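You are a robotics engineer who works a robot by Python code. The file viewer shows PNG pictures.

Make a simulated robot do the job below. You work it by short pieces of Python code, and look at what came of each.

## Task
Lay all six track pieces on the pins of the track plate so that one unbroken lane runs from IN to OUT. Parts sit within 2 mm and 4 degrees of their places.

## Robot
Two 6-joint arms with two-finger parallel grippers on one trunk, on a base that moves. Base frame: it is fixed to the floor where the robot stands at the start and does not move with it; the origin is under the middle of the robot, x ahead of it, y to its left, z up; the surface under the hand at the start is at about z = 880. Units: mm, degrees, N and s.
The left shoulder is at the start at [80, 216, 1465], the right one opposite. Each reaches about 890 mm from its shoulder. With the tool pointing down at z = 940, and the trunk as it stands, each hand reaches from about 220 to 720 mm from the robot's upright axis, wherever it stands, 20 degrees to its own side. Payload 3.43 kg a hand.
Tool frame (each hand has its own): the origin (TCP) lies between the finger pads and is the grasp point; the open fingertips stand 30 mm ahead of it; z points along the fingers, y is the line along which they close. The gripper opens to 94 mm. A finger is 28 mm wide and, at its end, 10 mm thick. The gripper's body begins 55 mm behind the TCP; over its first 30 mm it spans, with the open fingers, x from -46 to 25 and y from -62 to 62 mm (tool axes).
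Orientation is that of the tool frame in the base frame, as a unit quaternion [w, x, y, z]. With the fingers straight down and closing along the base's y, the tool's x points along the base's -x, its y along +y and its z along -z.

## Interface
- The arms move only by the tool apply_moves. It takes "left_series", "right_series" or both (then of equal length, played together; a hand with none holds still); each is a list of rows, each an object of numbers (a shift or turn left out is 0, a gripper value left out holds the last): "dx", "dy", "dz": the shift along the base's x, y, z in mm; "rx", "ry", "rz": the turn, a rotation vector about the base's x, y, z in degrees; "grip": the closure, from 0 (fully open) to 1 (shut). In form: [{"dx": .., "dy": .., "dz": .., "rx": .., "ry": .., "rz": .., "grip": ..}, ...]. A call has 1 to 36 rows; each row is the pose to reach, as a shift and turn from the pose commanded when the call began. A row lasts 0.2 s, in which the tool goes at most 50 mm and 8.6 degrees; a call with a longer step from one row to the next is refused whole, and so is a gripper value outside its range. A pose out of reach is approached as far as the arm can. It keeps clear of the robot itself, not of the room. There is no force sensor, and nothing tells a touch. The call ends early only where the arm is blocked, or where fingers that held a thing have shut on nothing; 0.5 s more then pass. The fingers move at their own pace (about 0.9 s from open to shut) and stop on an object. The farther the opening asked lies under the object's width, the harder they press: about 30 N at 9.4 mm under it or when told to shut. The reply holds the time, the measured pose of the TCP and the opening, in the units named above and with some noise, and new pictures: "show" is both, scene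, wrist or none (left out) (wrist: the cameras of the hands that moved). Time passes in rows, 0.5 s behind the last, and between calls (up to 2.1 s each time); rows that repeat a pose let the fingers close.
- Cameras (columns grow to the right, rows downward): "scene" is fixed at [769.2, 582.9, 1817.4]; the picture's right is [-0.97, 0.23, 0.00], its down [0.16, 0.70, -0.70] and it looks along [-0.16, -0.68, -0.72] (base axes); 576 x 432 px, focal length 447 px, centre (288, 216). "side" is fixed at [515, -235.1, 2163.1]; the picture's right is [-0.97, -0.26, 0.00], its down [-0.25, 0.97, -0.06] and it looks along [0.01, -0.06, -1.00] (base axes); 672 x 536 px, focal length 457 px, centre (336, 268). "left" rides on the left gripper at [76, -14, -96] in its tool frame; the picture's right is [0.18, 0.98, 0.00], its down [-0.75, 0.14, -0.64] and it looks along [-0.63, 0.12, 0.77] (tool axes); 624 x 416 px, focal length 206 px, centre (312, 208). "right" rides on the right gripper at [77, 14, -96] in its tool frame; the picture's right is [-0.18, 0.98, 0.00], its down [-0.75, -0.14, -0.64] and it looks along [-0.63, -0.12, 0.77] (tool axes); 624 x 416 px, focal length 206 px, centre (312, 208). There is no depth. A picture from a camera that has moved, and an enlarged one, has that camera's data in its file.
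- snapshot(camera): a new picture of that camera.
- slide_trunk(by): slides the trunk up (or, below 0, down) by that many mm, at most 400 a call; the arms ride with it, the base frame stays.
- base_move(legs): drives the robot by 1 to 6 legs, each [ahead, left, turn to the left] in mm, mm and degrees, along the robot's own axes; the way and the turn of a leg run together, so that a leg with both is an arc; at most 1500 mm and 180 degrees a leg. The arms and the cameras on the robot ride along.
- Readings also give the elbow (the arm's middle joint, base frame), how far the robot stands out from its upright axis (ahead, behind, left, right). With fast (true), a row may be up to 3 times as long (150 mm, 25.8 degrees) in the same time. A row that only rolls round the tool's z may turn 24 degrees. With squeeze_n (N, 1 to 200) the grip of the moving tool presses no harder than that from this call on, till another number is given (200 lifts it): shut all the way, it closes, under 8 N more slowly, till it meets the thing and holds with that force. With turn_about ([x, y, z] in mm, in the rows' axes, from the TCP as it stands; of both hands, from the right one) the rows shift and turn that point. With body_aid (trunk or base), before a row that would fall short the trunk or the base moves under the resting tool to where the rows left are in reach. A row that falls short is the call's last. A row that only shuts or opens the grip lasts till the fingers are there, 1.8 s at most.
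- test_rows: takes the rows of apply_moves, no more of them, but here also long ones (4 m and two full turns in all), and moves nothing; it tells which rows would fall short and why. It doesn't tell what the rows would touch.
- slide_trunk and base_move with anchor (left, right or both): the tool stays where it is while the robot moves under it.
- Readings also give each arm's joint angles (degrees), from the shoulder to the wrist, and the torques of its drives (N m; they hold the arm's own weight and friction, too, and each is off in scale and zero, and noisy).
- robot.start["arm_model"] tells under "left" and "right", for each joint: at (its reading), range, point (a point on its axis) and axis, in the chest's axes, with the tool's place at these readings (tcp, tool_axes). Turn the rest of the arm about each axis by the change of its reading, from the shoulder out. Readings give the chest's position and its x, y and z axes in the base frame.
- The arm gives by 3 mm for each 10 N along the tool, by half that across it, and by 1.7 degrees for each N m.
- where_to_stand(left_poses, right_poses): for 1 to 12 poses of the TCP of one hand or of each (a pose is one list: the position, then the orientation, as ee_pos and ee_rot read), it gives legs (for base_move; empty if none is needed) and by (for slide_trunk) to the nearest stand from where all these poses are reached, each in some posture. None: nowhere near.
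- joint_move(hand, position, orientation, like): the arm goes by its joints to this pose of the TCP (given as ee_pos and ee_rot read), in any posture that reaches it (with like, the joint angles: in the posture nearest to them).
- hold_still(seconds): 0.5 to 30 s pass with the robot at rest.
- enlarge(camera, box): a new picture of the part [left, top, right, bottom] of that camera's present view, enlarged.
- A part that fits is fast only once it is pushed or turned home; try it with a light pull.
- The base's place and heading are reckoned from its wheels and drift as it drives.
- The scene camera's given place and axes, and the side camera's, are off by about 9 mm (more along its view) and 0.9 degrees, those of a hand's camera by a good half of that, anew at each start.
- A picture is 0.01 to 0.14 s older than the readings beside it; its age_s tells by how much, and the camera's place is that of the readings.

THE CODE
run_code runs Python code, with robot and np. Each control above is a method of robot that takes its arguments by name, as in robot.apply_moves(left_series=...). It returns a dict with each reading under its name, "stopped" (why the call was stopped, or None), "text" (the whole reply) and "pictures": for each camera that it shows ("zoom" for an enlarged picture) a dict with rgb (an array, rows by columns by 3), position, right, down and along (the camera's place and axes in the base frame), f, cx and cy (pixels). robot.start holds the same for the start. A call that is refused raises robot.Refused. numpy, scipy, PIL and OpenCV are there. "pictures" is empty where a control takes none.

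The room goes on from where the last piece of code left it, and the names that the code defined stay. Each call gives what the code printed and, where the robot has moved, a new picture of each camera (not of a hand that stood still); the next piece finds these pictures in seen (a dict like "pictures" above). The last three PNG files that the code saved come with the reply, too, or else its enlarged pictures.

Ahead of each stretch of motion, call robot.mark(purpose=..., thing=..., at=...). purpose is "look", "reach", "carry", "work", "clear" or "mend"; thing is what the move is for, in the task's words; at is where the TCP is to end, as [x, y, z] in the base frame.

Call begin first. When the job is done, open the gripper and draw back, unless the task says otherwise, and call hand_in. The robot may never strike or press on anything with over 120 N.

Request:
begin()

```text
The code runs in /workdir/runs/start0.
time_s: 0.0
left_ee_pos: [659.4, 437.4, 1144.9]
left_ee_rot: [0.0, 0.001, 1.0, 0.0]
left_gripper_width: 93.9
left_joint angles: [20.9, 52.3, 0.0, 58.0, 0.0, -110.4, -20.9]
left_joint torques: [-1.22, 22.97, 0.56, 5.12, -0.26, 0.24, 0.35]
left_elbow: [365.1, 327.1, 1272.9]
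right_ee_pos: [386.8, -428.3, 999.3]
right_ee_rot: [-0.001, 0.0, 1.0, 0.0]
right_gripper_width: 94.1
right_joint angles: [34.7, 5.0, 0.0, 109.4, 0.0, -114.4, -34.7]
right_joint torques: [0.68, 8.9, 0.7, 7.83, -0.03, -0.08, -0.06]
right_elbow: [136.1, -252.4, 1109.8]
trunk travel left (down, up): [-797.0, 43.0]
robot x, y, heading: [0.6, -4.6, -0.2]
stands out: [709.0, 332.0, 499.0, 490.0]
chest position: [0.7, -0.4, 1464.4]
chest axes: [[1.0, 0.0, -0.0003], [0.0, 1.0, 0.0], [0.0003, 0.0, 1.0]]
at 0 s; pictures: scene, right, left, side
```

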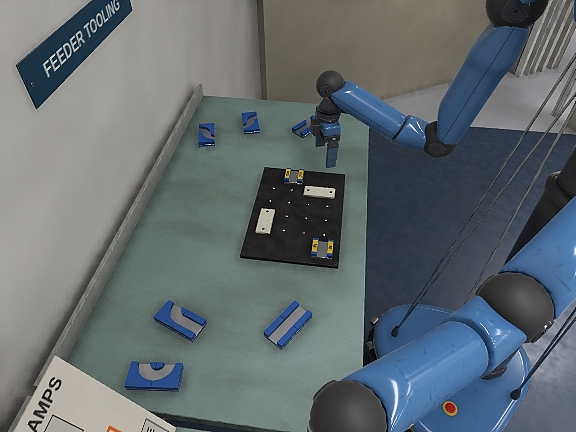

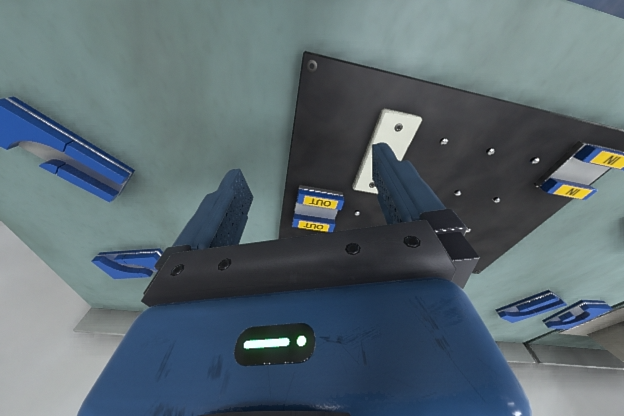

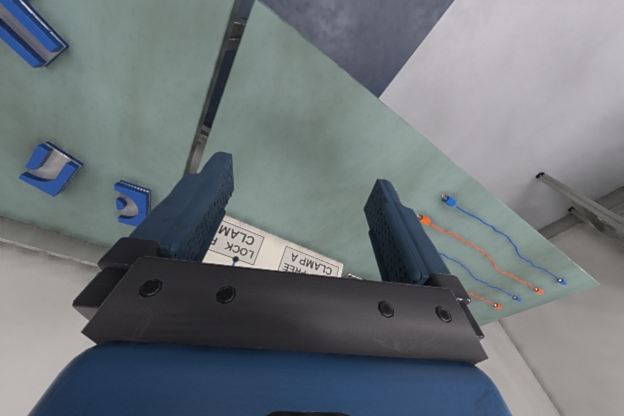

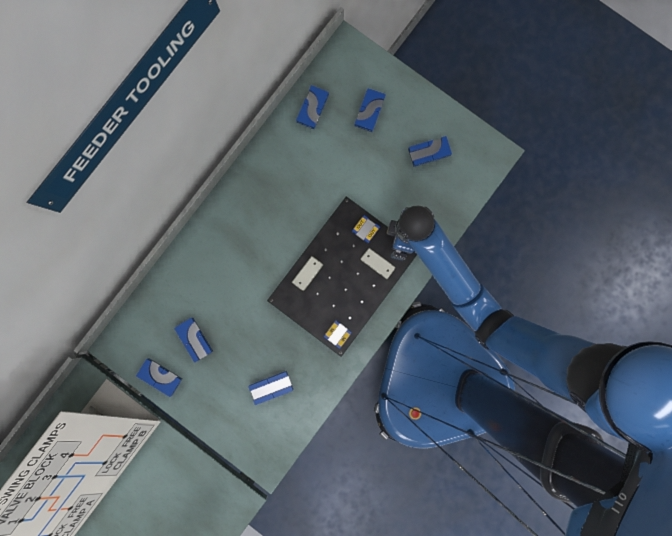

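```python
import numpy as np, cv2
from PIL import Image
print(robot.start.keys())
for k,v in robot.start['pictures'].items():
    print(k,{a:(b if a!='rgb' else b.shape) for a,b in v.items()})
print(robot.start['arm_model'])
def save(p,name):
    Image.fromarray(np.asarray(p['rgb']).astype(np.uint8)).save(name)
Z={}
def zoom(cam,box,name):
    r=robot.enlarge(camera=cam,box=box)
    p=r['pictures']['zoom']; Z[name]=p; save(p,name+'.png'); return p
p=zoom('side',[260,190,430,360],'s_plate')
print({a:(b if a!='rgb' else b.shape) for a,b in p.items()})
p=zoom('scene',[230,155,360,275],'c_plate')
p=zoom('right',[270,40,624,290],'r_plate')
```

```text
dict_keys(['stopped', 'text', 'time_s', 'left_ee_pos', 'left_ee_rot', 'left_gripper_width', 'left_joint angles', 'left_joint torques', 'left_elbow', 'right_ee_pos', 'right_ee_rot', 'right_gripper_width', 'right_joint angles', 'right_joint torques', 'right_elbow', 'trunk travel left (down, up)', 'robot x, y, heading', 'stands out', 'chest position', 'chest axes', 'pictures', 'arm_model'])
scene {'position': array([ 769.2,  582.9, 1817.4]), 'right': array([-0.974 ,  0.2265,  0.    ]), 'down': array([ 0.1622,  0.6978, -0.6977]), 'along': array([-0.158 , -0.6796, -0.7164]), 'f': 447.4, 'cx': 288.0, 'cy': 216.0, 'age_s': 0.054, 'rgb': (432, 576, 3)}
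right {'position': array([ 309.2, -413. , 1096.5]), 'right': array([ 1.840e-01,  9.829e-01, -4.000e-04]), 'down': array([ 0.7533, -0.1409,  0.6424]), 'along': array([ 0.6314, -0.1185, -0.7663]), 'f': 206.4, 'cx': 312.0, 'cy': 208.0, 'age_s': 0.033, 'rgb': (416, 624, 3)}
left {'position': array([ 583.7,  422.8, 1240.6]), 'right': array([-0.185 ,  0.9828, -0.001 ]), 'down': array([0.7535, 0.1425, 0.6418]), 'along': array([ 0.6308,  0.1179, -0.7669]), 'f': 206.4, 'cx': 312.0, 'cy': 208.0, 'age_s': 0.024, 'rgb': (416, 624, 3)}
side {'position': array([ 515. , -235.1, 2163.1]), 'right': array([-0.9669, -0.2553,  0.    ]), 'down': array([-0.2548,  0.9653, -0.0576]), 'along': array([ 0.0147, -0.0557, -0.9983]), 'f': 457.1, 'cx': 336.0, 'cy': 268.0, 'age_s': 0.024, 'rgb': (536, 672, 3)}
{'left': {'at': [20.9, 52.35, 0.0, 58.04, 0.01, -110.39, -20.88], 'range': [[-107.0, 107.0], [-66.0, 124.0], [0.0, 0.0], [2.0, 147.0], [-164.0, 164.0], [-115.0, 115.0], [-172.0, 172.0]], 'point': [[79.6, 215.6, 102.1], [79.6, 215.6, 0.2], [160.1, 246.3, -66.2], [368.9, 326.0, -191.8], [469.9, 364.6, -191.1], [659.0, 436.8, -115.8], [659.0, 436.8, -185.8]], 'axis': [[-0.0003, 0.0, 1.0], [0.3567, -0.9342, 0.0001], [0.0, 0.0, 0.0], [0.3567, -0.9342, 0.0001], [-0.8756, -0.3344, -0.3486], [0.3567, -0.9342, 0.0002], [-0.0003, 0.0001, 1.0]], 'slides': [False, False, False, False, False, False, False], 'tcp': [659.0, 436.8, -320.8], 'tool_axes': [[-1.0, -0.0002, -0.0003], [-0.0002, 1.0, -0.0001], [0.0003, -0.0001, -1.0]]}, 'right': {'at': [34.74, 4.98, 0.0, 109.4, -0.01, -114.38, -34.74], 'range': [[-107.0, 107.0], [-66.0, 124.0], [0.0, 0.0], [2.0, 147.0], [-164.0, 164.0], [-115.0, 115.0], [-172.0, 172.0]], 'point': [[79.6, -215.7, 102.1], [79.6, -215.7, 0.2], [87.4, -221.0, -108.1], [135.9, -254.6, -357.6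], [224.5, -316.0, -349.3], [386.1, -428.1, -260.2], [386.1, -428.1, -330.2]], 'axis': [[0.0003, 0.0, -1.0], [-0.5698, -0.8218, -0.0002], [0.0, 0.0, 0.0], [-0.5698, -0.8218, -0.0002], [0.7483, -0.519, 0.413], [-0.5699, -0.8217, -0.0001], [0.0003, -0.0001, -1.0]], 'slides': [False, False, False, False, False, False, False], 'tcp': [386.1, -428.1, -465.2], 'tool_axes': [[-1.0, 0.0, -0.0003], [0.0, 1.0, -0.0001], [0.0003, -0.0001, -1.0]]}}
{'position': array([ 515. , -235.1, 2163.1]), 'right': array([-0.9669, -0.2553,  0.    ]), 'down': array([-0.2548,  0.9653, -0.0576]), 'along': array([ 0.0147, -0.0557, -0.9983]), 'f': 1441.3, 'cx': 307.6, 'cy': 245.9, 'age_s': 0.024, 'rgb': (536, 672, 3)}
at 0 s; pictures: s_plate.png, c_plate.png, r_plate.png
```

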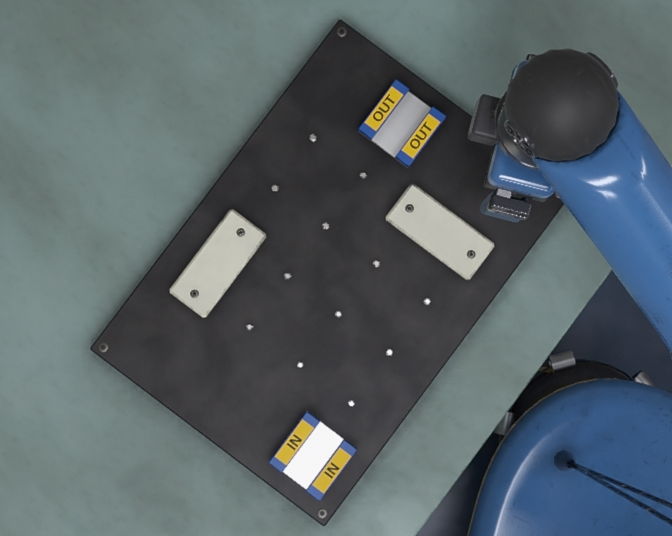

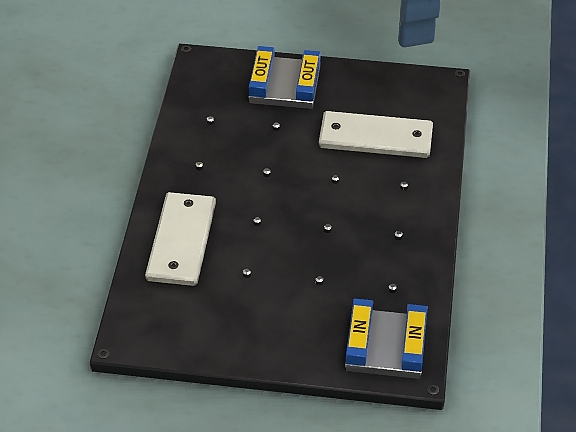

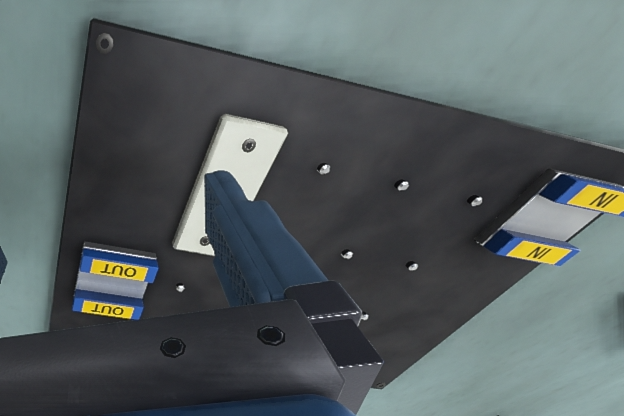

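```python
cen={'A':(313,107),'B':(370,110),'C':(430,151),'D':(194,340),'E':(160,377),'F':(271,387)}
ims=[]
for k,(u,v) in cen.items():
    r=robot.enlarge(camera='side',box=[u-45,v-36,u+45,v+36]); p=r['pictures']['zoom']; Z['s_'+k]=p
    ims.append(np.asarray(p['rgb']))
    print(k,p['f'],p['cx'],p['cy'])
Image.fromarray(np.vstack([np.hstack(ims[:3]),np.hstack(ims[3:])]).astype(np.uint8)).save('pieces_side.png')
cen2={'A':(207,134),'B':(251,122),'C':(303,128),'D':(180,320),'E':(154,376),'F':(288,324)}
ims=[]
for k,(u,v) in cen2.items():
    r=robot.enlarge(camera='scene',box=[u-44,v-33,u+44,v+33]); p=r['pictures']['zoom']; Z['c_'+k]=p
    ims.append(np.asarray(p['rgb']))
    print(k,p['f'],p['cx'],p['cy'])
Image.fromarray(np.vstack([np.hstack(ims[:3]),np.hstack(ims[3:])]).astype(np.uint8)).save('pieces_scene.png')
```

```text
A 3403.2 507.2 1466.6
B 3403.2 82.9 1444.2
C 3403.2 -363.8 1139.0
D 3403.2 1393.1 -268.0
E 3403.2 1646.2 -543.4
F 3403.2 819.9 -617.9
A 2928.5 818.2 752.7
B 2928.5 530.2 831.3
C 2928.5 189.8 792.0
D 2928.5 994.9 -464.7
E 2928.5 1165.1 -831.3
F 2928.5 288.0 -490.9
at 0 s; pictures: pieces_scene.png
```

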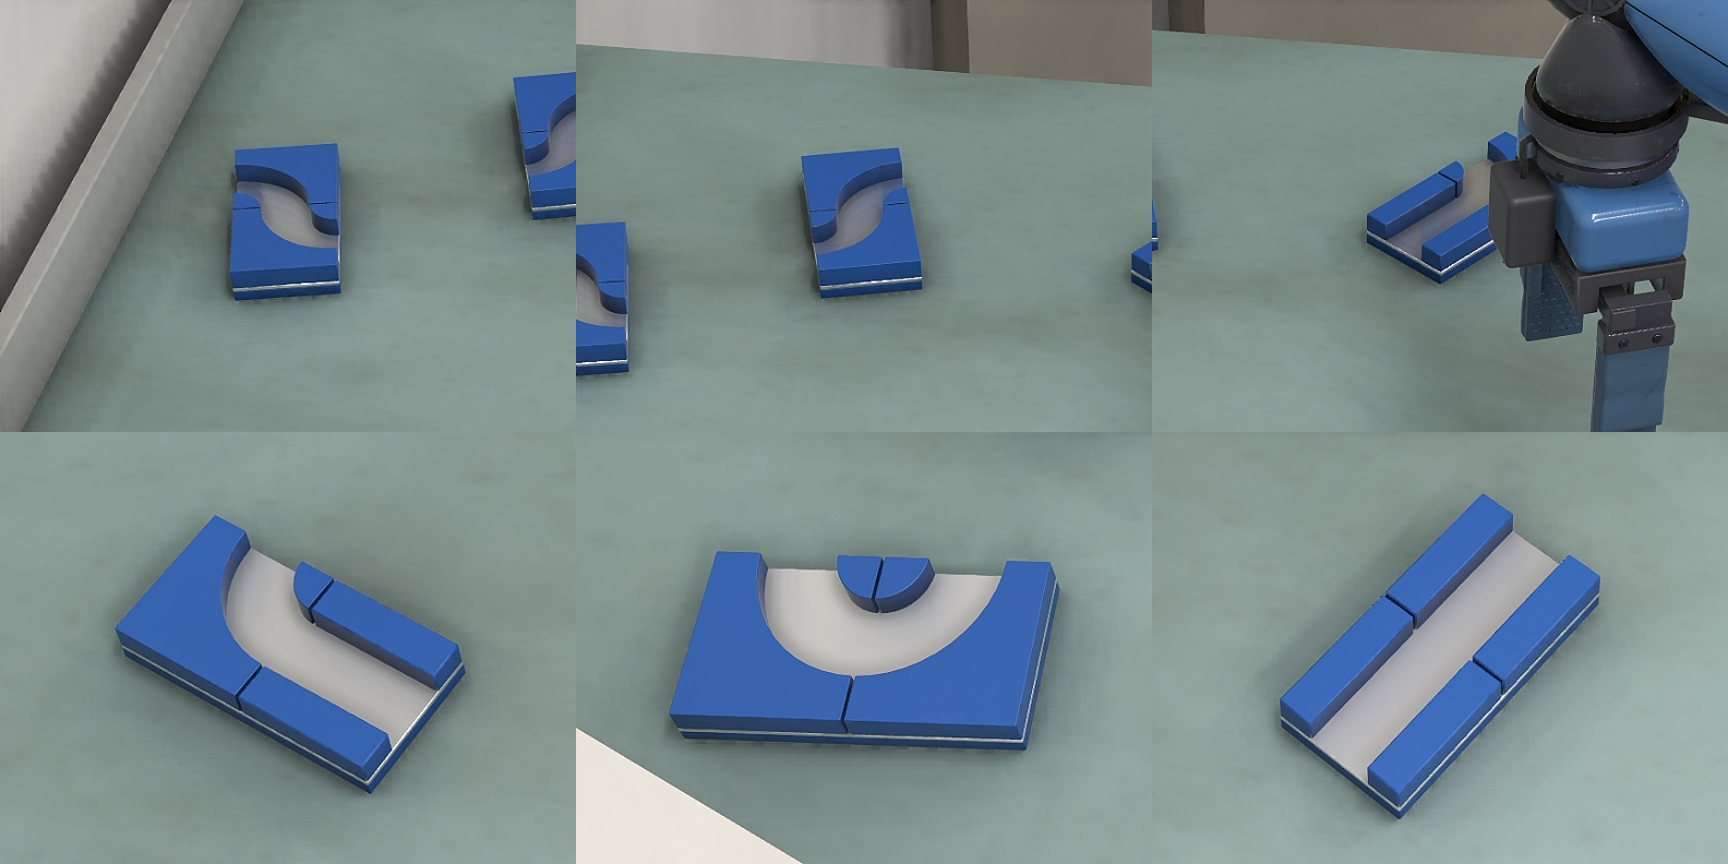

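View /workdir/runs/start0/pieces_side.png

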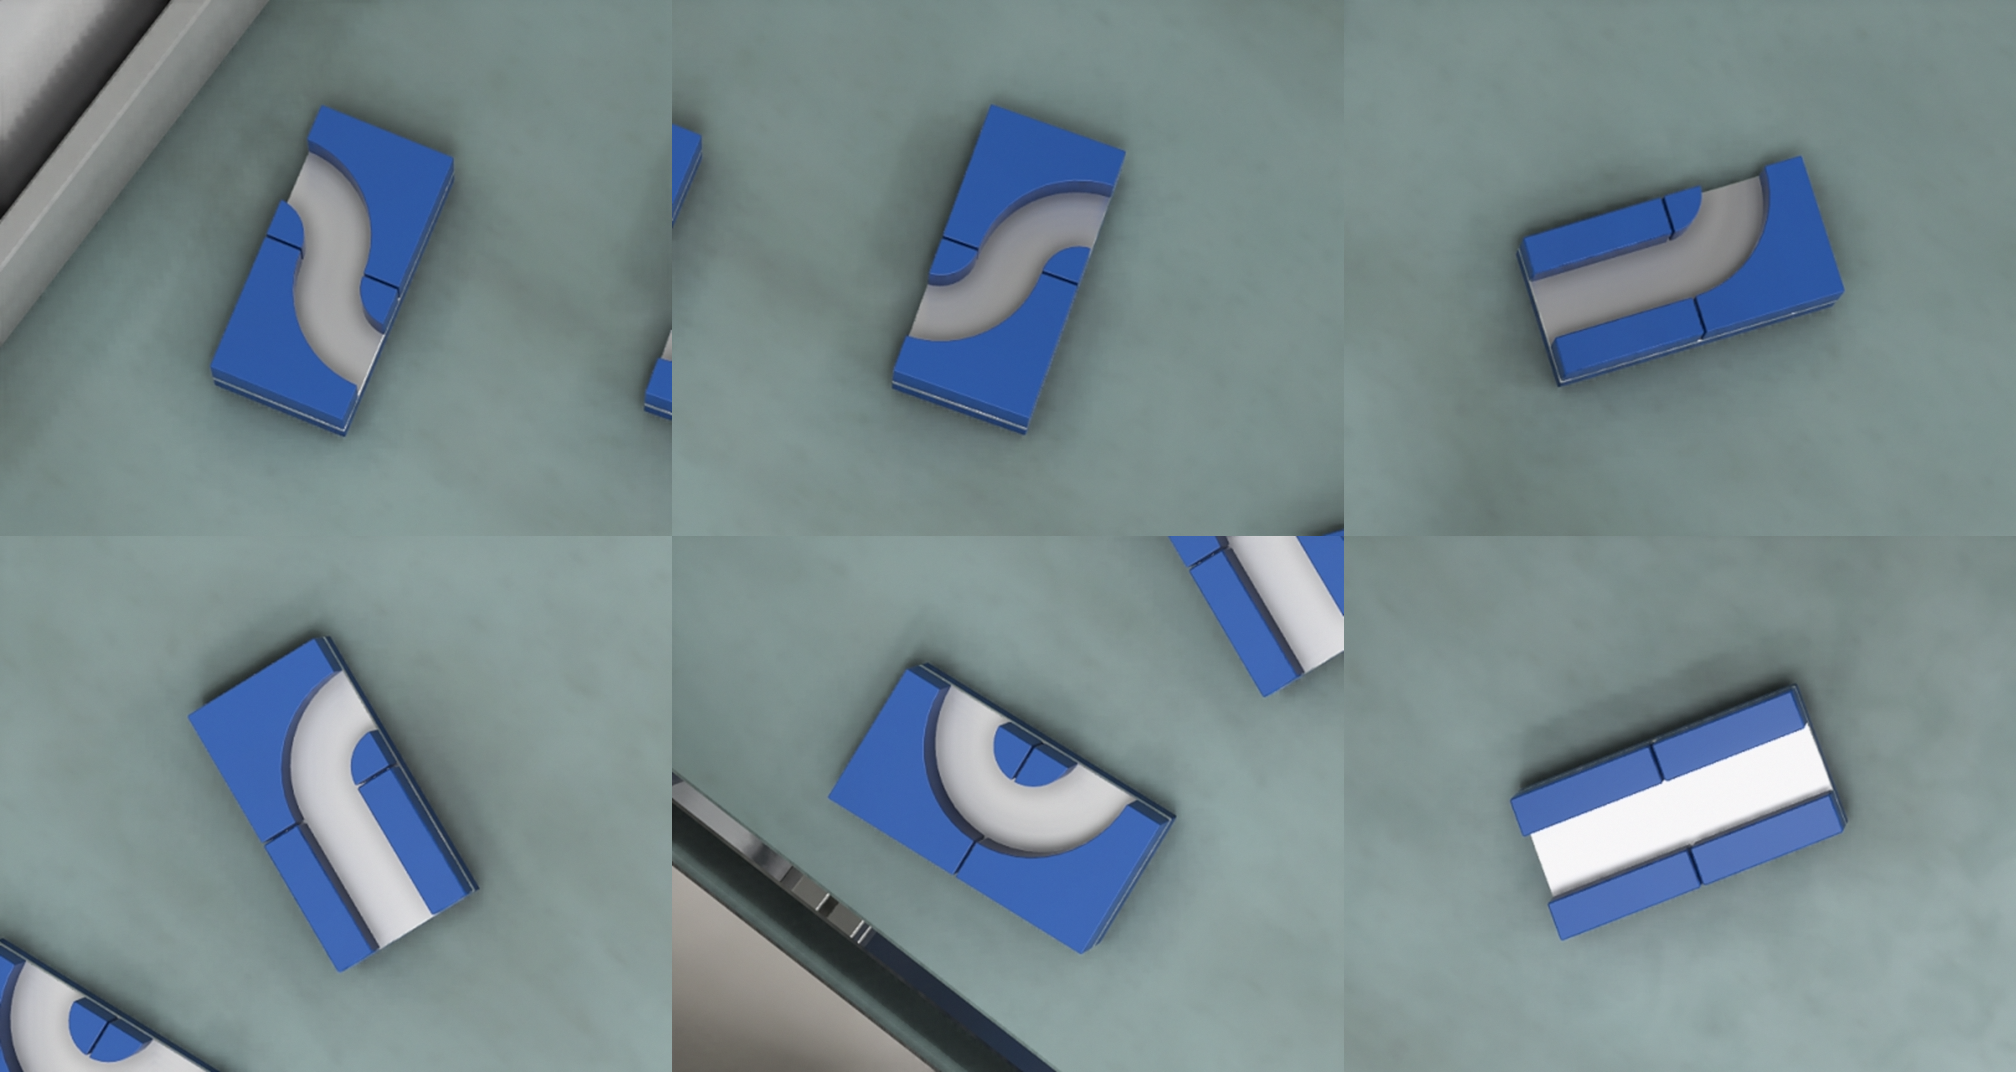

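```python
p1=zoom('right',[425,115,555,200],'r_pins')
p2=zoom('right',[0,85,150,210],'r_C')
p3=zoom('right',[275,170,385,245],'r_out')
p4=zoom('right',[520,135,624,205],'r_in')
Image.fromarray(np.vstack([np.hstack([p1['rgb'],p2['rgb']]),np.hstack([p3['rgb'],p4['rgb']])]).astype(np.uint8)).save('m1.png')
q1=zoom('scene',[255,160,335,220],'c_p1')
q2=zoom('scene',[280,210,360,270],'c_p2')
q3=zoom('scene',[232,205,312,265],'c_p3')
q4=zoom('scene',[285,105,365,165],'c_p4')
Image.fromarray(np.vstack([np.hstack([q1['rgb'],q2['rgb']]),np.hstack([q3['rgb'],q4['rgb']])]).astype(np.uint8)).save('m2.png')
```

```text
at 0 s; pictures: c_p3.png, c_p4.png, m2.png
```

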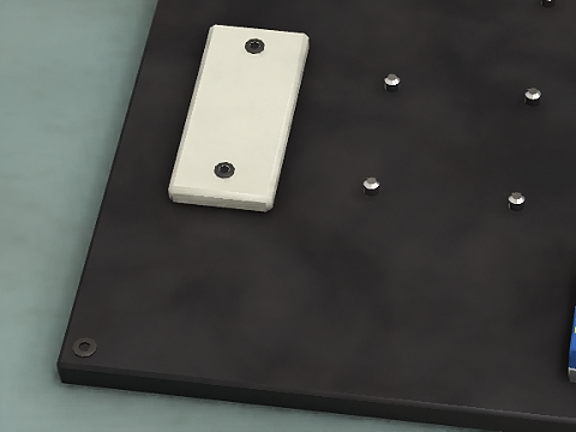

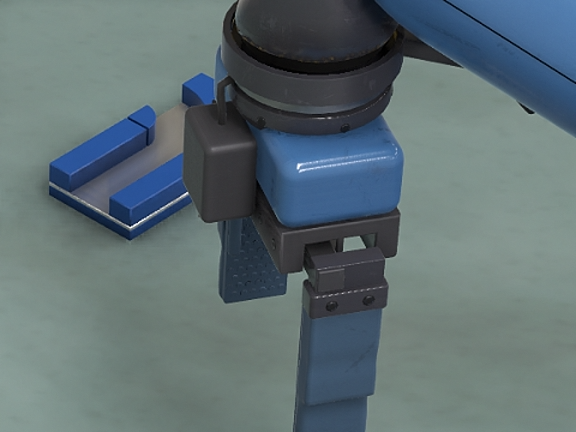

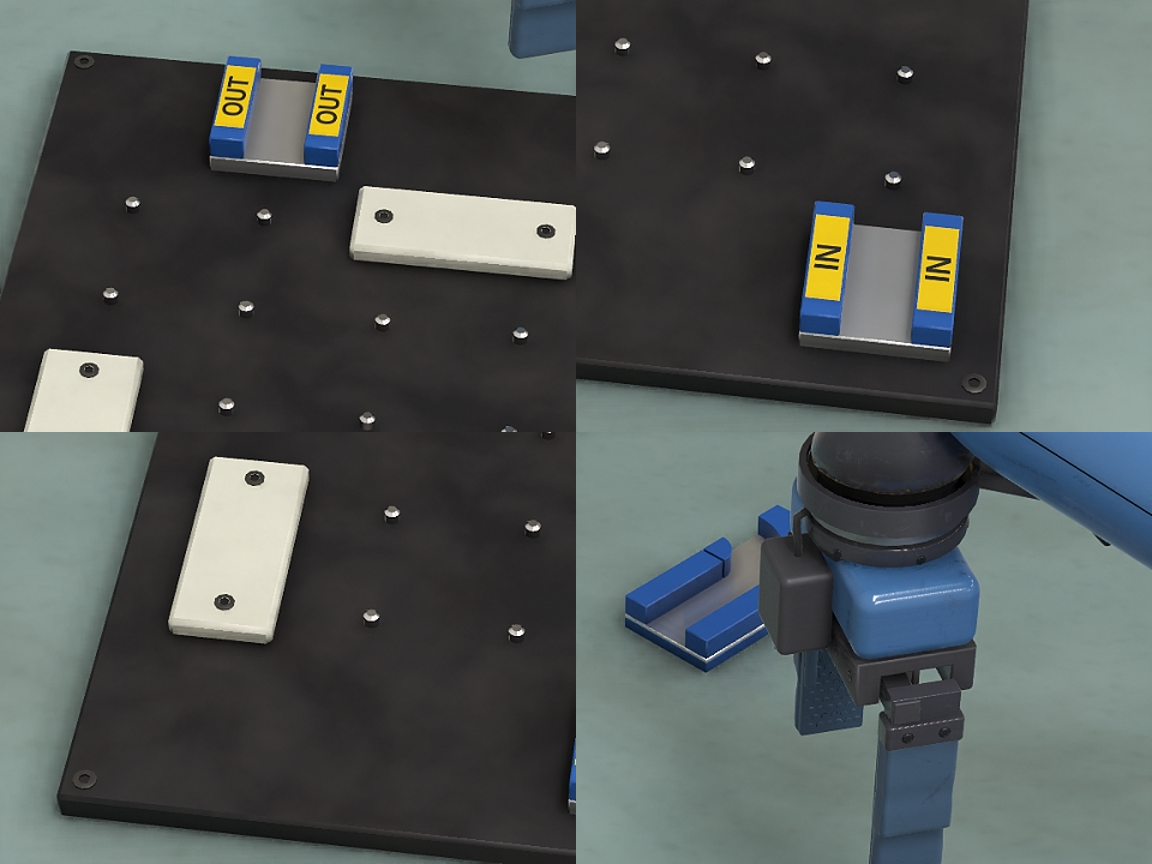

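View /workdir/runs/start0/m1.png

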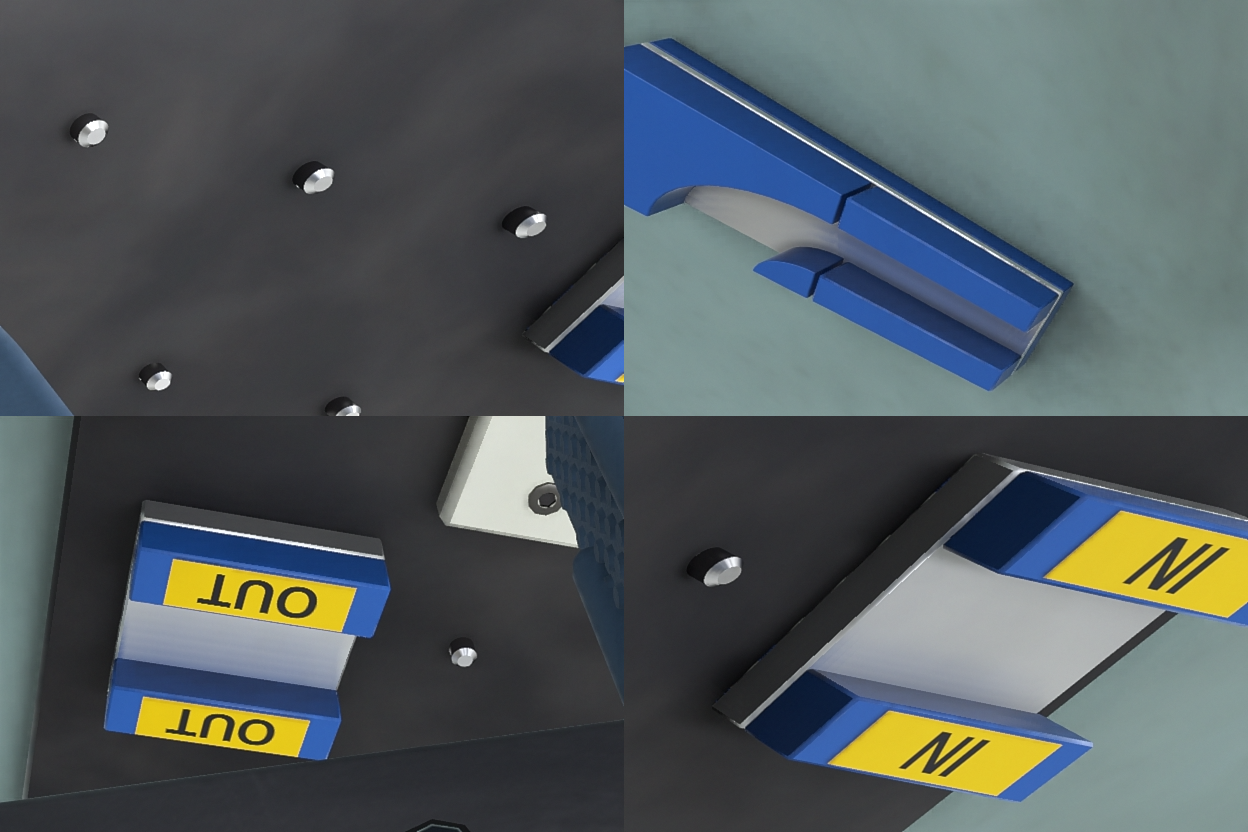

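```python
for i in range(6):
    r=robot.snapshot(camera='right')
    p=r['pictures']['right']
    print(list(r.keys()) if i==0 else '', p['position'],p['right'],p['along'], r.get('right_ee_pos'), r.get('right_ee_rot'))
print(r['text'])
for k in ['r_pins','r_C','r_out','r_in']:
    print(Z[k]['position'],Z[k]['right'],Z[k]['f'],Z[k]['cx'],Z[k]['cy'])
print([m for m in dir(robot) if not m.startswith('_')])
```

```text
['stopped', 'text', 'taken', 'pictures'] [ 309.2 -413.  1096.5] [ 1.840e-01  9.829e-01 -4.000e-04] [ 0.6314 -0.1185 -0.7663] None None
 [ 309.2 -413.  1096.5] [ 1.840e-01  9.829e-01 -4.000e-04] [ 0.6314 -0.1185 -0.7663] None None
 [ 309.2 -413.  1096.5] [ 1.840e-01  9.829e-01 -4.000e-04] [ 0.6314 -0.1185 -0.7663] None None
 [ 309.2 -413.  1096.5] [ 1.840e-01  9.829e-01 -4.000e-04] [ 0.6314 -0.1185 -0.7663] None None
 [ 309.2 -413.  1096.5] [ 1.840e-01  9.829e-01 -4.000e-04] [ 0.6314 -0.1185 -0.7663] None None
 [ 309.2 -413.  1096.5] [ 1.840e-01  9.829e-01 -4.000e-04] [ 0.6314 -0.1185 -0.7663] None None
taken
[ 309.2 -413.  1096.5] [ 1.840e-01  9.829e-01 -4.000e-04] 990.8 -542.4 450.4
[ 309.2 -413.  1096.5] [ 1.840e-01  9.829e-01 -4.000e-04] 686.9 1038.3 409.3
[ 309.2 -413.  1096.5] [ 1.840e-01  9.829e-01 -4.000e-04] 1144.9 212.2 210.8
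[ 309.2 -413.  1096.5] [ 1.840e-01  9.829e-01 -4.000e-04] 1226.7 -1230.2 433.8
['Refused', 'start']
at 0 s; pictures: none, as the robot has not moved
```

```python
np.set_printoptions(precision=2,suppress=True,linewidth=160)
from scipy.spatial.transform import Rotation as Rot
from scipy.optimize import least_squares
from scipy.ndimage import map_coordinates, gaussian_filter
def camRt(p,d=None):
    R=np.array([p['right'],p['down'],p['along']]).T
    U,_,Vt=np.linalg.svd(R); R=U@Vt
    t=np.array(p['position'],float)
    if d is not None:
        t=t+R@d[:3]; R=R@Rot.from_rotvec(np.radians(d[3:6])).as_matrix()
    return R,t
def proj(p,X,d=None):
    R,t=camRt(p,d); Y=(np.atleast_2d(X)-t)@R
    s=1.0 if d is None or len(d)<7 else 1+d[6]/100
    return np.stack([p['cx']+s*p['f']*Y[:,0]/Y[:,2],p['cy']+s*p['f']*Y[:,1]/Y[:,2]],1)
def back(p,uv,z,d=None):
    R,t=camRt(p,d); uv=np.atleast_2d(uv).astype(float)
    s=1.0 if d is None or len(d)<7 else 1+d[6]/100
    D=np.stack([(uv[:,0]-p['cx'])/p['f']/s,(uv[:,1]-p['cy'])/p['f']/s,np.ones(len(uv))],1)@R.T
    return t+D*((z-t[2])/D[:,2])[:,None]
pins_s={(0,0):(313,138),(0,1):(363,175),(1,0):(275,188),(1,1):(325,226),(1,2):(376,264),(1,3):(427,301),(2,1):(287,276),(2,2):(338,314),(2,3):(389,352),(3,1):(249,327),(3,2):(300,365),(3,3):(351,403)}
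pins_c={(0,0):(210,118),(0,1):(276,124),(1,0):(199,164),(1,1):(267,170),(1,2):(335,177),(1,3):(404,184),(2,1):(257,219),(2,2):(327,226),(2,3):(398,233),(3,1):(247,271),(3,2):(319,278),(3,3):(392,286)}
for k in pins_s: print(k,back(Z['s_plate'],pins_s[k],896)[0],back(Z['c_plate'],pins_c[k],896)[0])
print(back(Z['r_pins'],[(95,134),(322,181),(533,226),(161,381)],896), back(Z['r_out'],(465,244),896))
corn_s={'A':[(321,104),(453,157),(345,421),(211,367)],'B':[(991-672,104),(1126-672,151),(1030-672,418),(893-672,371)],'C':[(1523-1344,238),(1802-1344,155),(1844-1344,291),(1565-1344,375)],
'D':[(316,637-536),(467,894-536),(340,972-536),(188,716-536)],'E':[(907-672,668-536),(1160-672,824-536),(1081-672,953-536),(828-672,797-536)],'F':[(1510-1344,800-536),(1790-1344,688-536),(1842-1344,829-536),(1562-1344,940-536)]}
for k,c in corn_s.items():
    P=back(Z['s_'+k],c,900); print(k,P.mean(0),np.linalg.norm(P-np.roll(P,1,0),axis=1))
```

```text
(0, 0) [ 553.44 -399.43  896.  ] [ 582.4  -418.84  896.  ]
(0, 1) [ 502.37 -378.92  896.  ] [ 529.46 -398.77  896.  ]
(1, 0) [ 574.55 -347.94  896.  ] [ 602.79 -365.55  896.  ]
(1, 1) [ 523.32 -326.69  896.  ] [ 549.69 -345.88  896.  ]
(1, 2) [ 471.39 -305.73  896.  ] [ 497.29 -325.22  896.  ]
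(1, 3) [ 419.85 -285.68  896.  ] [ 444.55 -304.55  896.  ]
(2, 1) [ 544.41 -275.53  896.  ] [ 570.33 -292.85  896.  ]
(2, 2) [ 492.56 -254.68  896.  ] [ 517.84 -272.66  896.  ]
(2, 3) [ 440.86 -233.91  896.  ] [ 465.01 -252.46  896.  ]
(3, 1) [ 565.19 -223.72  896.  ] [ 590.47 -239.8   896.  ]
(3, 2) [ 513.41 -203.    896.  ] [ 537.99 -220.09  896.  ]
(3, 3) [ 461.79 -182.34  896.  ] [ 485.47 -199.38  896.  ]
[[ 414.28 -297.7   896.  ]
 [ 434.26 -247.44  896.  ]
 [ 454.39 -197.55  896.  ]
 [ 484.43 -267.45  896.  ]] [[ 495.25 -387.68  896.  ]]
A [ 714.57 -731.44  900.  ] [110.21  54.33 110.18  54.94]
B [ 554.8  -765.13  900.  ] [110.21  54.41 109.86  54.88]
C [ 361.33 -692.87  900.  ] [ 54.68 110.49  54.4  110.34]
D [862.6  -13.96 900.  ] [ 54.98 110.16  54.24 109.89]
E [926.46 108.78 900.  ] [ 54.51 109.83  54.37 109.59]
F [622.42  57.81 900.  ] [ 54.15 110.05  54.59 109.66]
at 0 s; pictures: none, as the robot has not moved
```

```python
def zoomq(cam,box,name):
    r=robot.enlarge(camera=cam,box=[int(round(b)) for b in box]); p=r['pictures']['zoom']; p['cam']=cam; Z[name]=p; return p
def mosaic(ps,name,nc=2):
    ims=[np.asarray(p['rgb'] if isinstance(p,dict) else p).astype(np.uint8) for p in ps]
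    H=max(i.shape[0] for i in ims); W=max(i.shape[1] for i in ims)
    nr=(len(ims)+nc-1)//nc
    M=np.zeros((H*nr,W*nc,3),np.uint8)
    for i,im in enumerate(ims): M[(i//nc)*H:(i//nc)*H+im.shape[0],(i%nc)*W:(i%nc)*W+im.shape[1]]=im
    Image.fromarray(M).save(name)
def bright(p,g=0.55): return (255*(np.asarray(p['rgb'])/255.)**g).astype(np.uint8)
a=zoomq('right',[150,160,294,256],'r_f0'); b=zoomq('right',[335,135,479,231],'r_f1')
c=zoomq('left',[115,145,295,265],'l_f0'); d=zoomq('left',[320,170,500,290],'l_f1')
mosaic([bright(x) for x in (a,b,c,d)],'m1.png')
e=zoomq('scene',[290,110,370,170],'c_hand'); f=zoomq('side',[370,195,460,267],'s_hand')
mosaic([bright(x) for x in (e,f)],'m2.png')
```

```text
at 0 s; pictures: m1.png, m2.png
```

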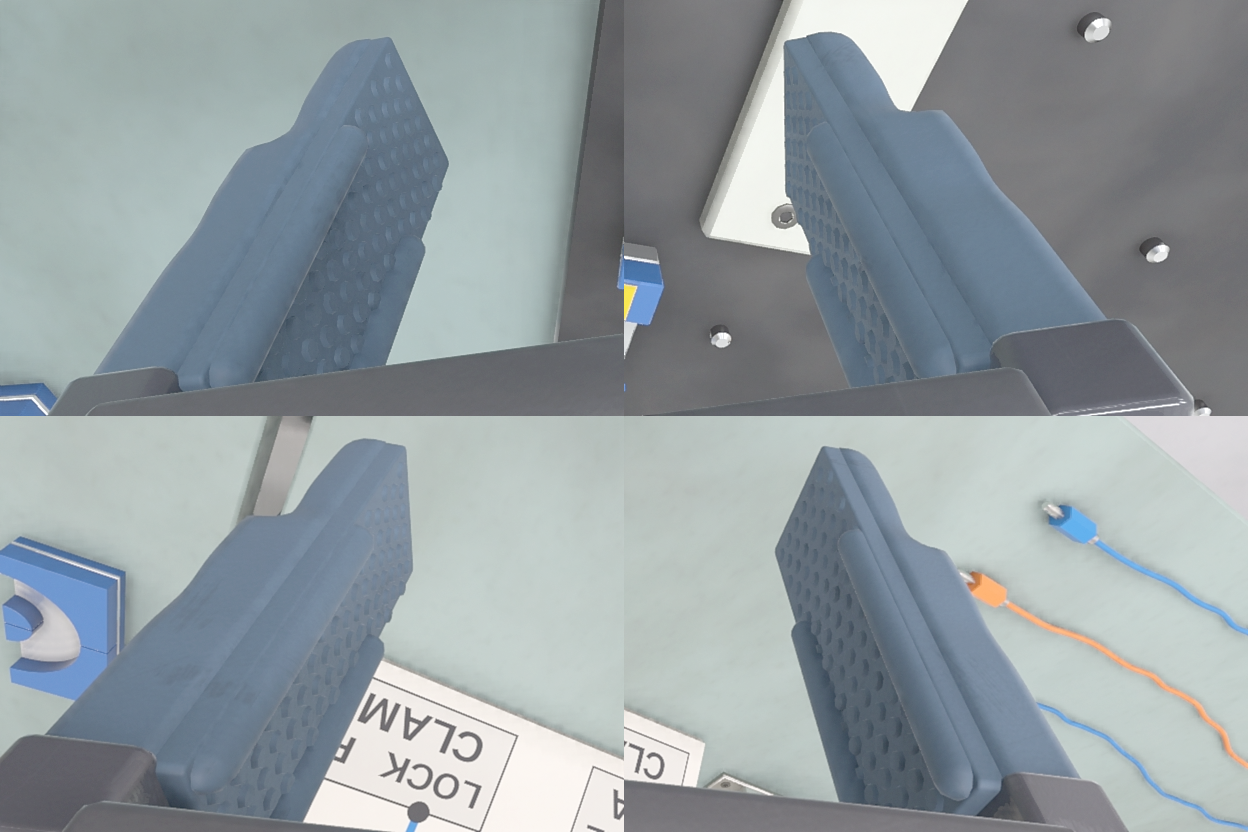

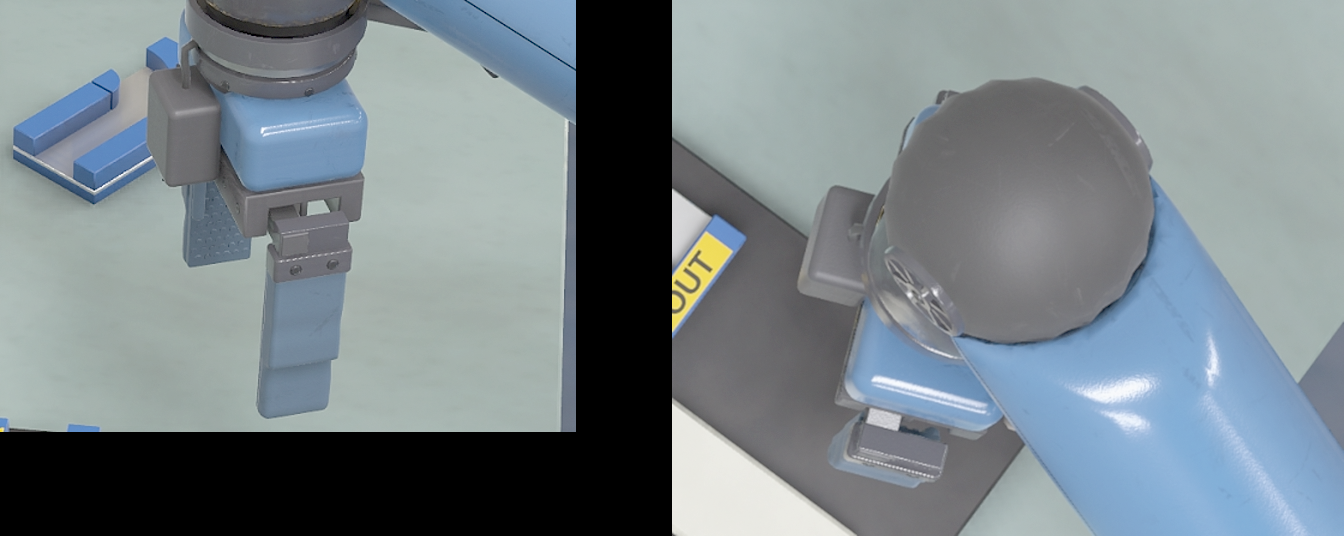

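```python
for k in Z:
    Z[k]['cam']={'s':'side','c':'scene','r':'right','l':'left'}[k[0]]
a=zoomq('left',[0,0,114,76],'l_F'); b=zoomq('left',[0,133,105,203],'l_D'); c=zoomq('left',[85,168,190,238],'l_E')
d=zoomq('right',[80,230,185,300],'r_B'); e=zoomq('right',[490,270,620,356],'r_FD'); f=zoomq('right',[290,40,440,140],'r_corner')
mosaic([a,b,c,d,e,f],'m1.png',3)
```

```text
at 0 s; pictures: m1.png
```

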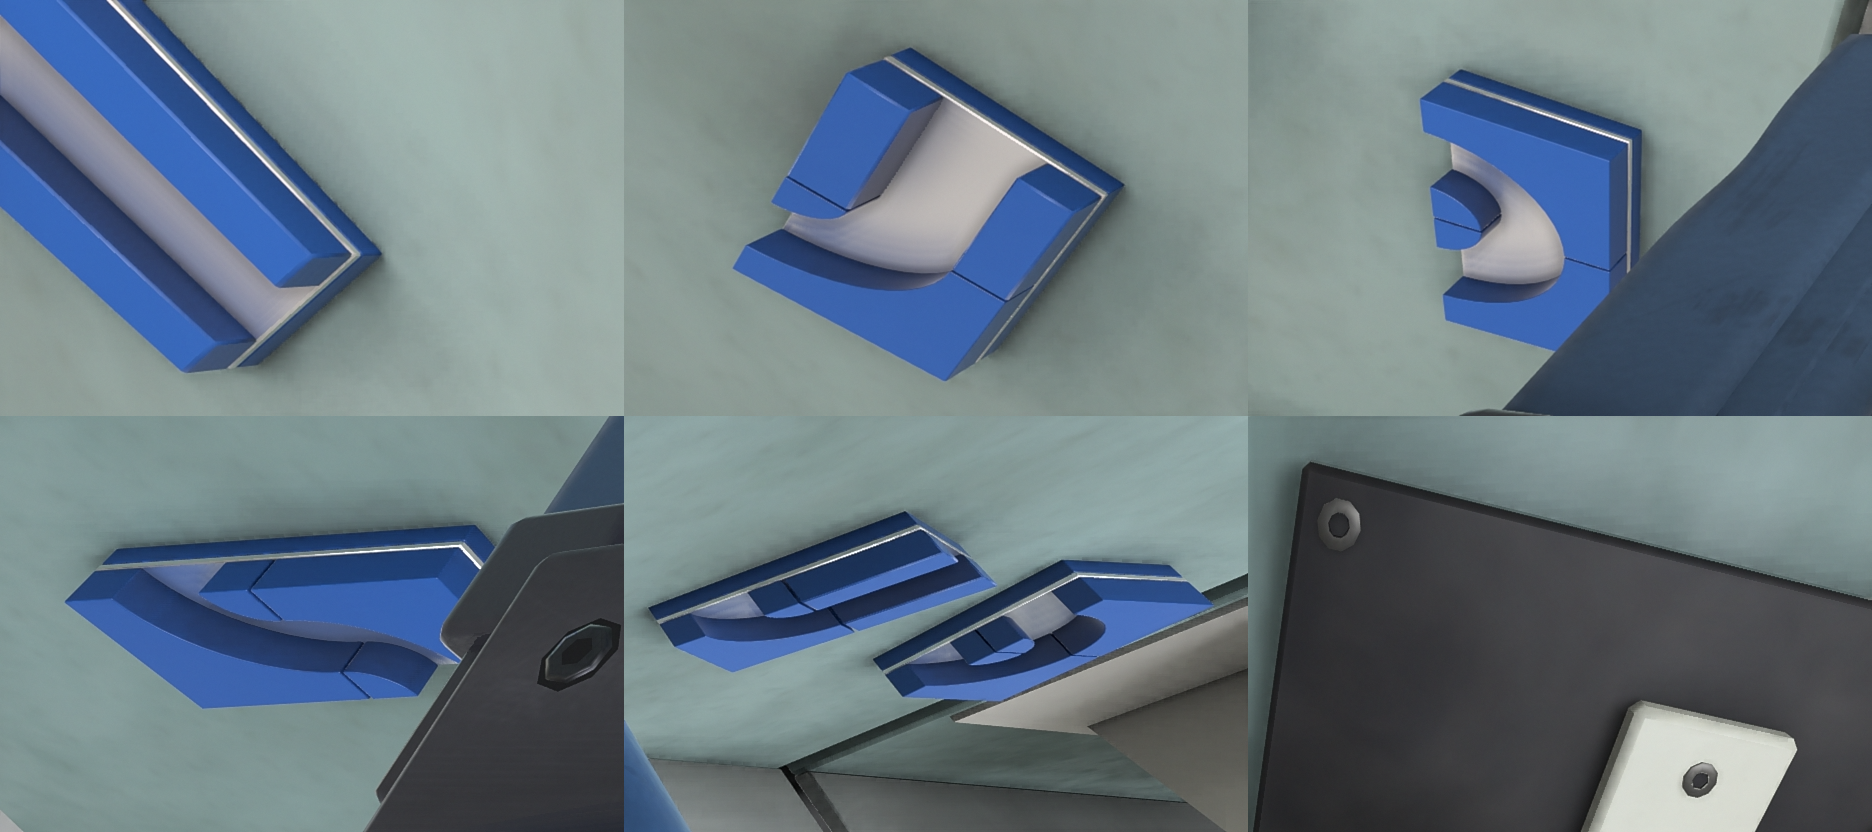

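```python
# parameter store
PAR=dict(side=np.zeros(6),scene=np.zeros(6),left=np.zeros(6),right=np.zeros(6),
 plate=np.array([500.,-290,-21.7]),pitch=np.array([56.]),zpin=np.array([892.]),ztab=np.array([878.]),H=np.array([21.]),LW=np.array([110.5,54.5]),fw=np.array([13.,30.]))
sg={'A':[(1,1),(1,-1),(-1,-1),(-1,1)],'B':[(1,1),(1,-1),(-1,-1),(-1,1)],'C':[(-1,1),(1,1),(1,-1),(-1,-1)],'D':[(1,-1),(-1,-1),(-1,1),(1,1)],'E':[(-1,1),(1,1),(1,-1),(-1,-1)],'F':[(-1,1),(1,1),(1,-1),(-1,-1)]}
for k,c in corn_s.items():
    P=back(Z['s_'+k],c,900); u=(P*np.array(sg[k])[:,:1]).sum(0)
    PAR[k]=np.array([*P.mean(0)[:2],np.degrees(np.arctan2(u[1],u[0]))])
def R2(a): a=np.radians(a); return np.array([[np.cos(a),-np.sin(a)],[np.sin(a),np.cos(a)]])
# plate frame: X toward col 0 (away from robot), Y toward row 3 (IN)
def cellxy(P,r,c): return P['plate'][:2]+R2(P['plate'][2])@(np.array([1.5-c,r-1.5])*P['pitch'][0])
def q2R(q): return Rot.from_quat([q[1],q[2],q[3],q[0]]).as_matrix()
RD=np.diag([-1.,1,-1])
T0={'right':(RD,np.array([386.7,-428.2,999.5])),'left':(RD,np.array([659.6,436.9,1144.4]))}
def point(P,s):
    if s[0]=='pin': return np.array([*cellxy(P,s[1],s[2]),P['zpin'][0]])
    if s[0]=='pc':
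        q=P[s[1]]; return np.array([*(q[:2]+R2(q[2])@(np.array(s[2])*P['LW']/2)),P['ztab'][0]+s[3]*P['H'][0]])
    if s[0]=='fing':
        R,t=s[1]; return t+R@np.array([s[2]*P['fw'][0],s[3],P['fw'][1]])
    if s[0]=='free': return P[s[1]]
OBS=[]
def add(n,uv,s,sig=1.5): OBS.append((n,np.array(uv,float),s,sig))
for k in pins_s: add('s_plate',pins_s[k],('pin',*k),1); add('c_plate',pins_c[k],('pin',*k),1)
for k,uv in {(1,3):(95,134),(2,3):(322,181),(3,3):(533,226),(2,2):(161,381)}.items(): add('r_pins',uv,('pin',*k))
add('r_out',(465,244),('pin',0,1))
for k,c in corn_s.items():
    for uv,s in zip(c,sg[k]): add('s_'+k,uv,('pc',k,s,1))
for n,h,uv,sx,y in [('r_f0','right',(389,37),1,-47),('r_f0','right',(449,164),-1,-47),('r_f1','right',(160,41),1,47),('r_f1','right',(162,194),-1,47),
   ('l_f0','left',(406,30),1,-47),('l_f0','left',(413,152),-1,-47),('l_f1','left',(199,30),1,47),('l_f1','left',(151,136),-1,47),
   ('c_hand','right',(186,267),-1,-47),('c_hand','right',(251,259),1,-47)]: add(n,uv,('fing',T0[h],sx,y),2)
PRI={'side':(np.zeros(6),[6,6,10,.6,.6,.6]),'scene':(np.zeros(6),[6,6,10,.6,.6,.6]),'left':(np.zeros(6),[3,3,5,.35,.35,.35]),'right':(np.zeros(6),[3,3,5,.35,.35,.35]),'fw':(np.array([13.5,30]),[1,.7]),'H':(np.array([21.]),[3]),'pitch':(np.array([56.]),[2]),'LW':(np.array([110.5,54.5]),[3,2])}
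def solve(keys,resf,loss='soft_l1'):
    x0=np.concatenate([PAR[k] for k in keys]); idx=np.cumsum([0]+[len(PAR[k]) for k in keys])
    def unp(x):
        P=dict(PAR)
        for i,k in enumerate(keys): P[k]=x[idx[i]:idx[i+1]]
        return P
    def f(x):
        P=unp(x); r=resf(P)
        r=np.sign(r)*np.sqrt(2*(np.sqrt(1+r*r)-1)) if loss=='soft_l1' else r
        return np.concatenate([r]+[(P[k]-PRI[k][0])/np.array(PRI[k][1]) for k in keys if k in PRI])
    s=least_squares(f,x0,x_scale='jac',diff_step=None); P=unp(s.x); PAR.update(P)
    sd=np.sqrt(np.diag(np.linalg.pinv(s.jac.T@s.jac)))
    return {k:sd[idx[i]:idx[i+1]] for i,k in enumerate(keys)},s
def res_pts(P): return np.concatenate([(proj(Z[n],point(P,s),P[Z[n]['cam']])[0]-uv)/sig for n,uv,s,sig in OBS])
sd,s=solve(list(PAR),res_pts)
more={'c_A':('A',[(235,151),(338,143),(339,265),(230,272)],[(233,300),(340,293)]),
'c_B':('B',[(226,156),(323,148),(346,261),(241,269)],[(245,298),(346,289)]),
'c_C':('C',[(215,214),(288,257),(354,132)],[(289,284),(215,242)]),
'c_D':('D',[(215,83),(458,213),(368,336),(115,196)],[(371,362),(465,241),(124,224)]),
'c_E':('E',[(141,119),(479,130),(447,294),(93,282)],[(104,307),(450,318)]),
'c_F':('F',[(331,61),(448,143),(245,361),(128,268)],[(248,387),(130,295),(447,171)]),
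'l_F':('F',[(184,373)],[(382,254)]),
'l_D':('D',[(109,268),(322,381),(223,73)],[(286,47),(501,185)]),
'l_E':('E',[(172,98),(198,320),(362,160)],[(212,69),(394,130)]),
'r_B':('B',[(65,186),(204,293)],[(117,133),(475,109)]),
'r_C':('C',[(368,391)],[(449,285),(47,38)])}
for n,(k,top,bot) in more.items():
    for lev,uvs in ((1,top),(0,bot)):
        for uv in uvs:
            c=[(np.linalg.norm(proj(Z[n],point(PAR,('pc',k,s_,lev)),PAR[Z[n]['cam']])[0]-uv),s_) for s_ in sg[k]]
            c.sort(); print(n,lev,uv,c[0][1],round(c[0][0]),round(c[1][0]))
            add(n,uv,('pc',k,c[0][1],lev))
```

```text
c_A 1 (235, 151) (1, 1) 9 102
c_A 1 (338, 143) (1, -1) 8 104
c_A 1 (339, 265) (-1, -1) 9 108
c_A 1 (230, 272) (-1, 1) 9 109
c_A 0 (233, 300) (-1, 1) 5 110
c_A 0 (340, 293) (-1, -1) 5 103
c_B 1 (226, 156) (1, 1) 7 96
c_B 1 (323, 148) (1, -1) 7 100
c_B 1 (346, 261) (-1, -1) 7 104
c_B 1 (241, 269) (-1, 1) 6 104
c_B 0 (245, 298) (-1, 1) 2 101
c_B 0 (346, 289) (-1, -1) 3 102
c_C 1 (215, 214) (-1, 1) 6 81
c_C 1 (288, 257) (-1, -1) 7 90
c_C 1 (354, 132) (1, 1) 7 78
c_C 0 (289, 284) (-1, -1) 3 88
c_C 0 (215, 242) (-1, 1) 3 82
c_D 1 (215, 83) (1, -1) 14 137
c_D 1 (458, 213) (-1, -1) 14 140
c_D 1 (368, 336) (-1, 1) 14 167
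c_D 1 (115, 196) (1, 1) 15 165
c_D 0 (371, 362) (-1, 1) 13 165
c_D 0 (465, 241) (-1, -1) 12 141
c_D 0 (124, 224) (1, 1) 14 163
c_E 1 (141, 119) (-1, 1) 17 153
c_E 1 (479, 130) (1, 1) 14 152
c_E 1 (447, 294) (1, -1) 15 181
c_E 1 (93, 282) (-1, -1) 18 186
c_E 0 (104, 307) (-1, -1) 20 183
c_E 0 (450, 318) (1, -1) 15 178
c_F 1 (331, 61) (1, 1) 10 139
c_F 1 (448, 143) (1, -1) 10 149
c_F 1 (245, 361) (-1, -1) 13 154
c_F 1 (128, 268) (-1, 1) 11 148
c_F 0 (248, 387) (-1, -1) 9 152
c_F 0 (130, 295) (-1, 1) 8 148
c_F 0 (447, 171) (1, -1) 7 147
l_F 1 (184, 373) (-1, 1) 33 175
l_F 0 (382, 254) (-1, -1) 31 165
l_D 1 (109, 268) (1, -1) 19 226
l_D 1 (322, 381) (1, 1) 15 210
l_D 1 (223, 73) (-1, -1) 25 228
l_D 0 (286, 47) (-1, -1) 18 217
l_D 0 (501, 185) (-1, 1) 17 204
l_E 1 (172, 98) (1, 1) 14 189
l_E 1 (198, 320) (-1, 1) 10 163
l_E 1 (362, 160) (1, -1) 11 202
l_E 0 (212, 69) (1, 1) 14 185
l_E 0 (394, 130) (1, -1) 12 194
r_B 1 (65, 186) (1, -1) 28 172
r_B 1 (204, 293) (1, 1) 24 186
r_B 0 (117, 133) (1, -1) 16 165
r_B 0 (475, 109) (-1, -1) 10 149
r_C 1 (368, 391) (-1, 1) 18 82
r_C 0 (449, 285) (-1, -1) 6 99
r_C 0 (47, 38) (1, -1) 19 131
at 0 s; pictures: none, as the robot has not moved
```

```python
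sd,s=solve(list(PAR),res_pts)
for k in PAR: print(k,PAR[k],sd[k])
r=res_pts(PAR).reshape(-1,2)
print(np.sqrt((r**2).mean()))
for o,e in zip(OBS,r):
    if np.abs(e).max()>1.3: print(o[0],o[1],e*o[3])
```

```text
side [ 4.9  -3.47 -3.41  0.11 -0.18  0.16] [3.14 3.29 1.77 0.15 0.14 0.07]
scene [ 8.5   4.32  9.7  -0.01  0.84  0.82] [2.06 1.45 1.77 0.06 0.08 0.08]
left [ 4.42 -4.67  6.1   0.36  0.27  0.01] [0.3  0.61 0.74 0.15 0.09 0.06]
right [ 3.9   5.07 -4.42  0.3  -0.46  0.38] [0.36 0.58 0.74 0.12 0.1  0.08]
plate [ 508.36 -297.    -22.26] [0.48 0.42 0.12]
pitch [55.92] [0.12]
zpin [894.39] [0.88]
ztab [877.42] [0.96]
H [18.19] [0.2]
LW [110.91  54.84] [0.24 0.15]
fw [13.6  29.93] [0.17 0.67]
A [ 715.51 -741.34  -97.54] [0.69 1.16 0.24]
B [ 554.32 -774.75  -95.24] [0.61 1.06 0.18]
C [ 359.79 -701.05 -148.75] [0.59 0.84 0.23]
D [866.67 -18.97 -43.73] [1.1  0.66 0.13]
E [930.95 104.29 163.77] [1.25 0.64 0.14]
F [ 624.5    53.46 -144.24] [0.82 0.58 0.16]
0.6692113850086335
r_f1 [162. 194.] [-0.84 -4.16]
l_f0 [413. 152.] [0.5  3.31]
c_hand [186. 267.] [ 5.43 -1.64]
c_hand [251. 259.] [ 1.21 -3.13]
c_A [233. 300.] [2.53 0.2 ]
c_D [368. 336.] [-5.03 -0.64]
c_E [479. 130.] [-4.1   0.34]
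c_E [447. 294.] [-6.56  0.26]
c_E [104. 307.] [ 3.72 -0.6 ]
c_F [245. 361.] [2.42 0.51]
at 0 s; pictures: none, as the robot has not moved
```

```python
a=zoomq('side',[350,290,570,466],'s_base'); b=zoomq('scene',[345,285,541,432],'c_base')
c=zoomq('side',[60,335,290,518],'s_gap'); d=zoomq('left',[150,0,420,180],'l_gap')
mosaic([bright(x,.7) for x in (a,b,c,d)],'m1.png')
ps=dict(robot.start['pictures']['side'],cam='side'); pc=dict(robot.start['pictures']['scene'],cam='scene')
E_=back(ps,[(524,151),(270,493),(345,22),(92,352)],878,PAR['side']); print(E_, E_[:,:2]@R2(-22.26))
E_=back(pc,[(368,140),(365,300),(363,360)],878,PAR['scene']); print(E_, E_[:,:2]@R2(-22.26))
```

```text
[[   98.34  -773.66   878.  ]
 [  553.55   331.5    878.  ]
 [  690.83 -1015.26   878.  ]
 [ 1135.78    87.36   878.  ]] [[ 384.08 -678.75]
 [ 386.72  516.49]
 [1023.94 -677.9 ]
 [1018.04  511.1 ]]
[[ 176.5  -584.25  878.  ]
 [ 424.53   29.45  878.  ]
 [ 485.51  175.22  878.  ]] [[ 384.67 -473.85]
 [ 381.74  188.07]
 [ 382.95  346.08]]
at 0 s; pictures: m1.png
```

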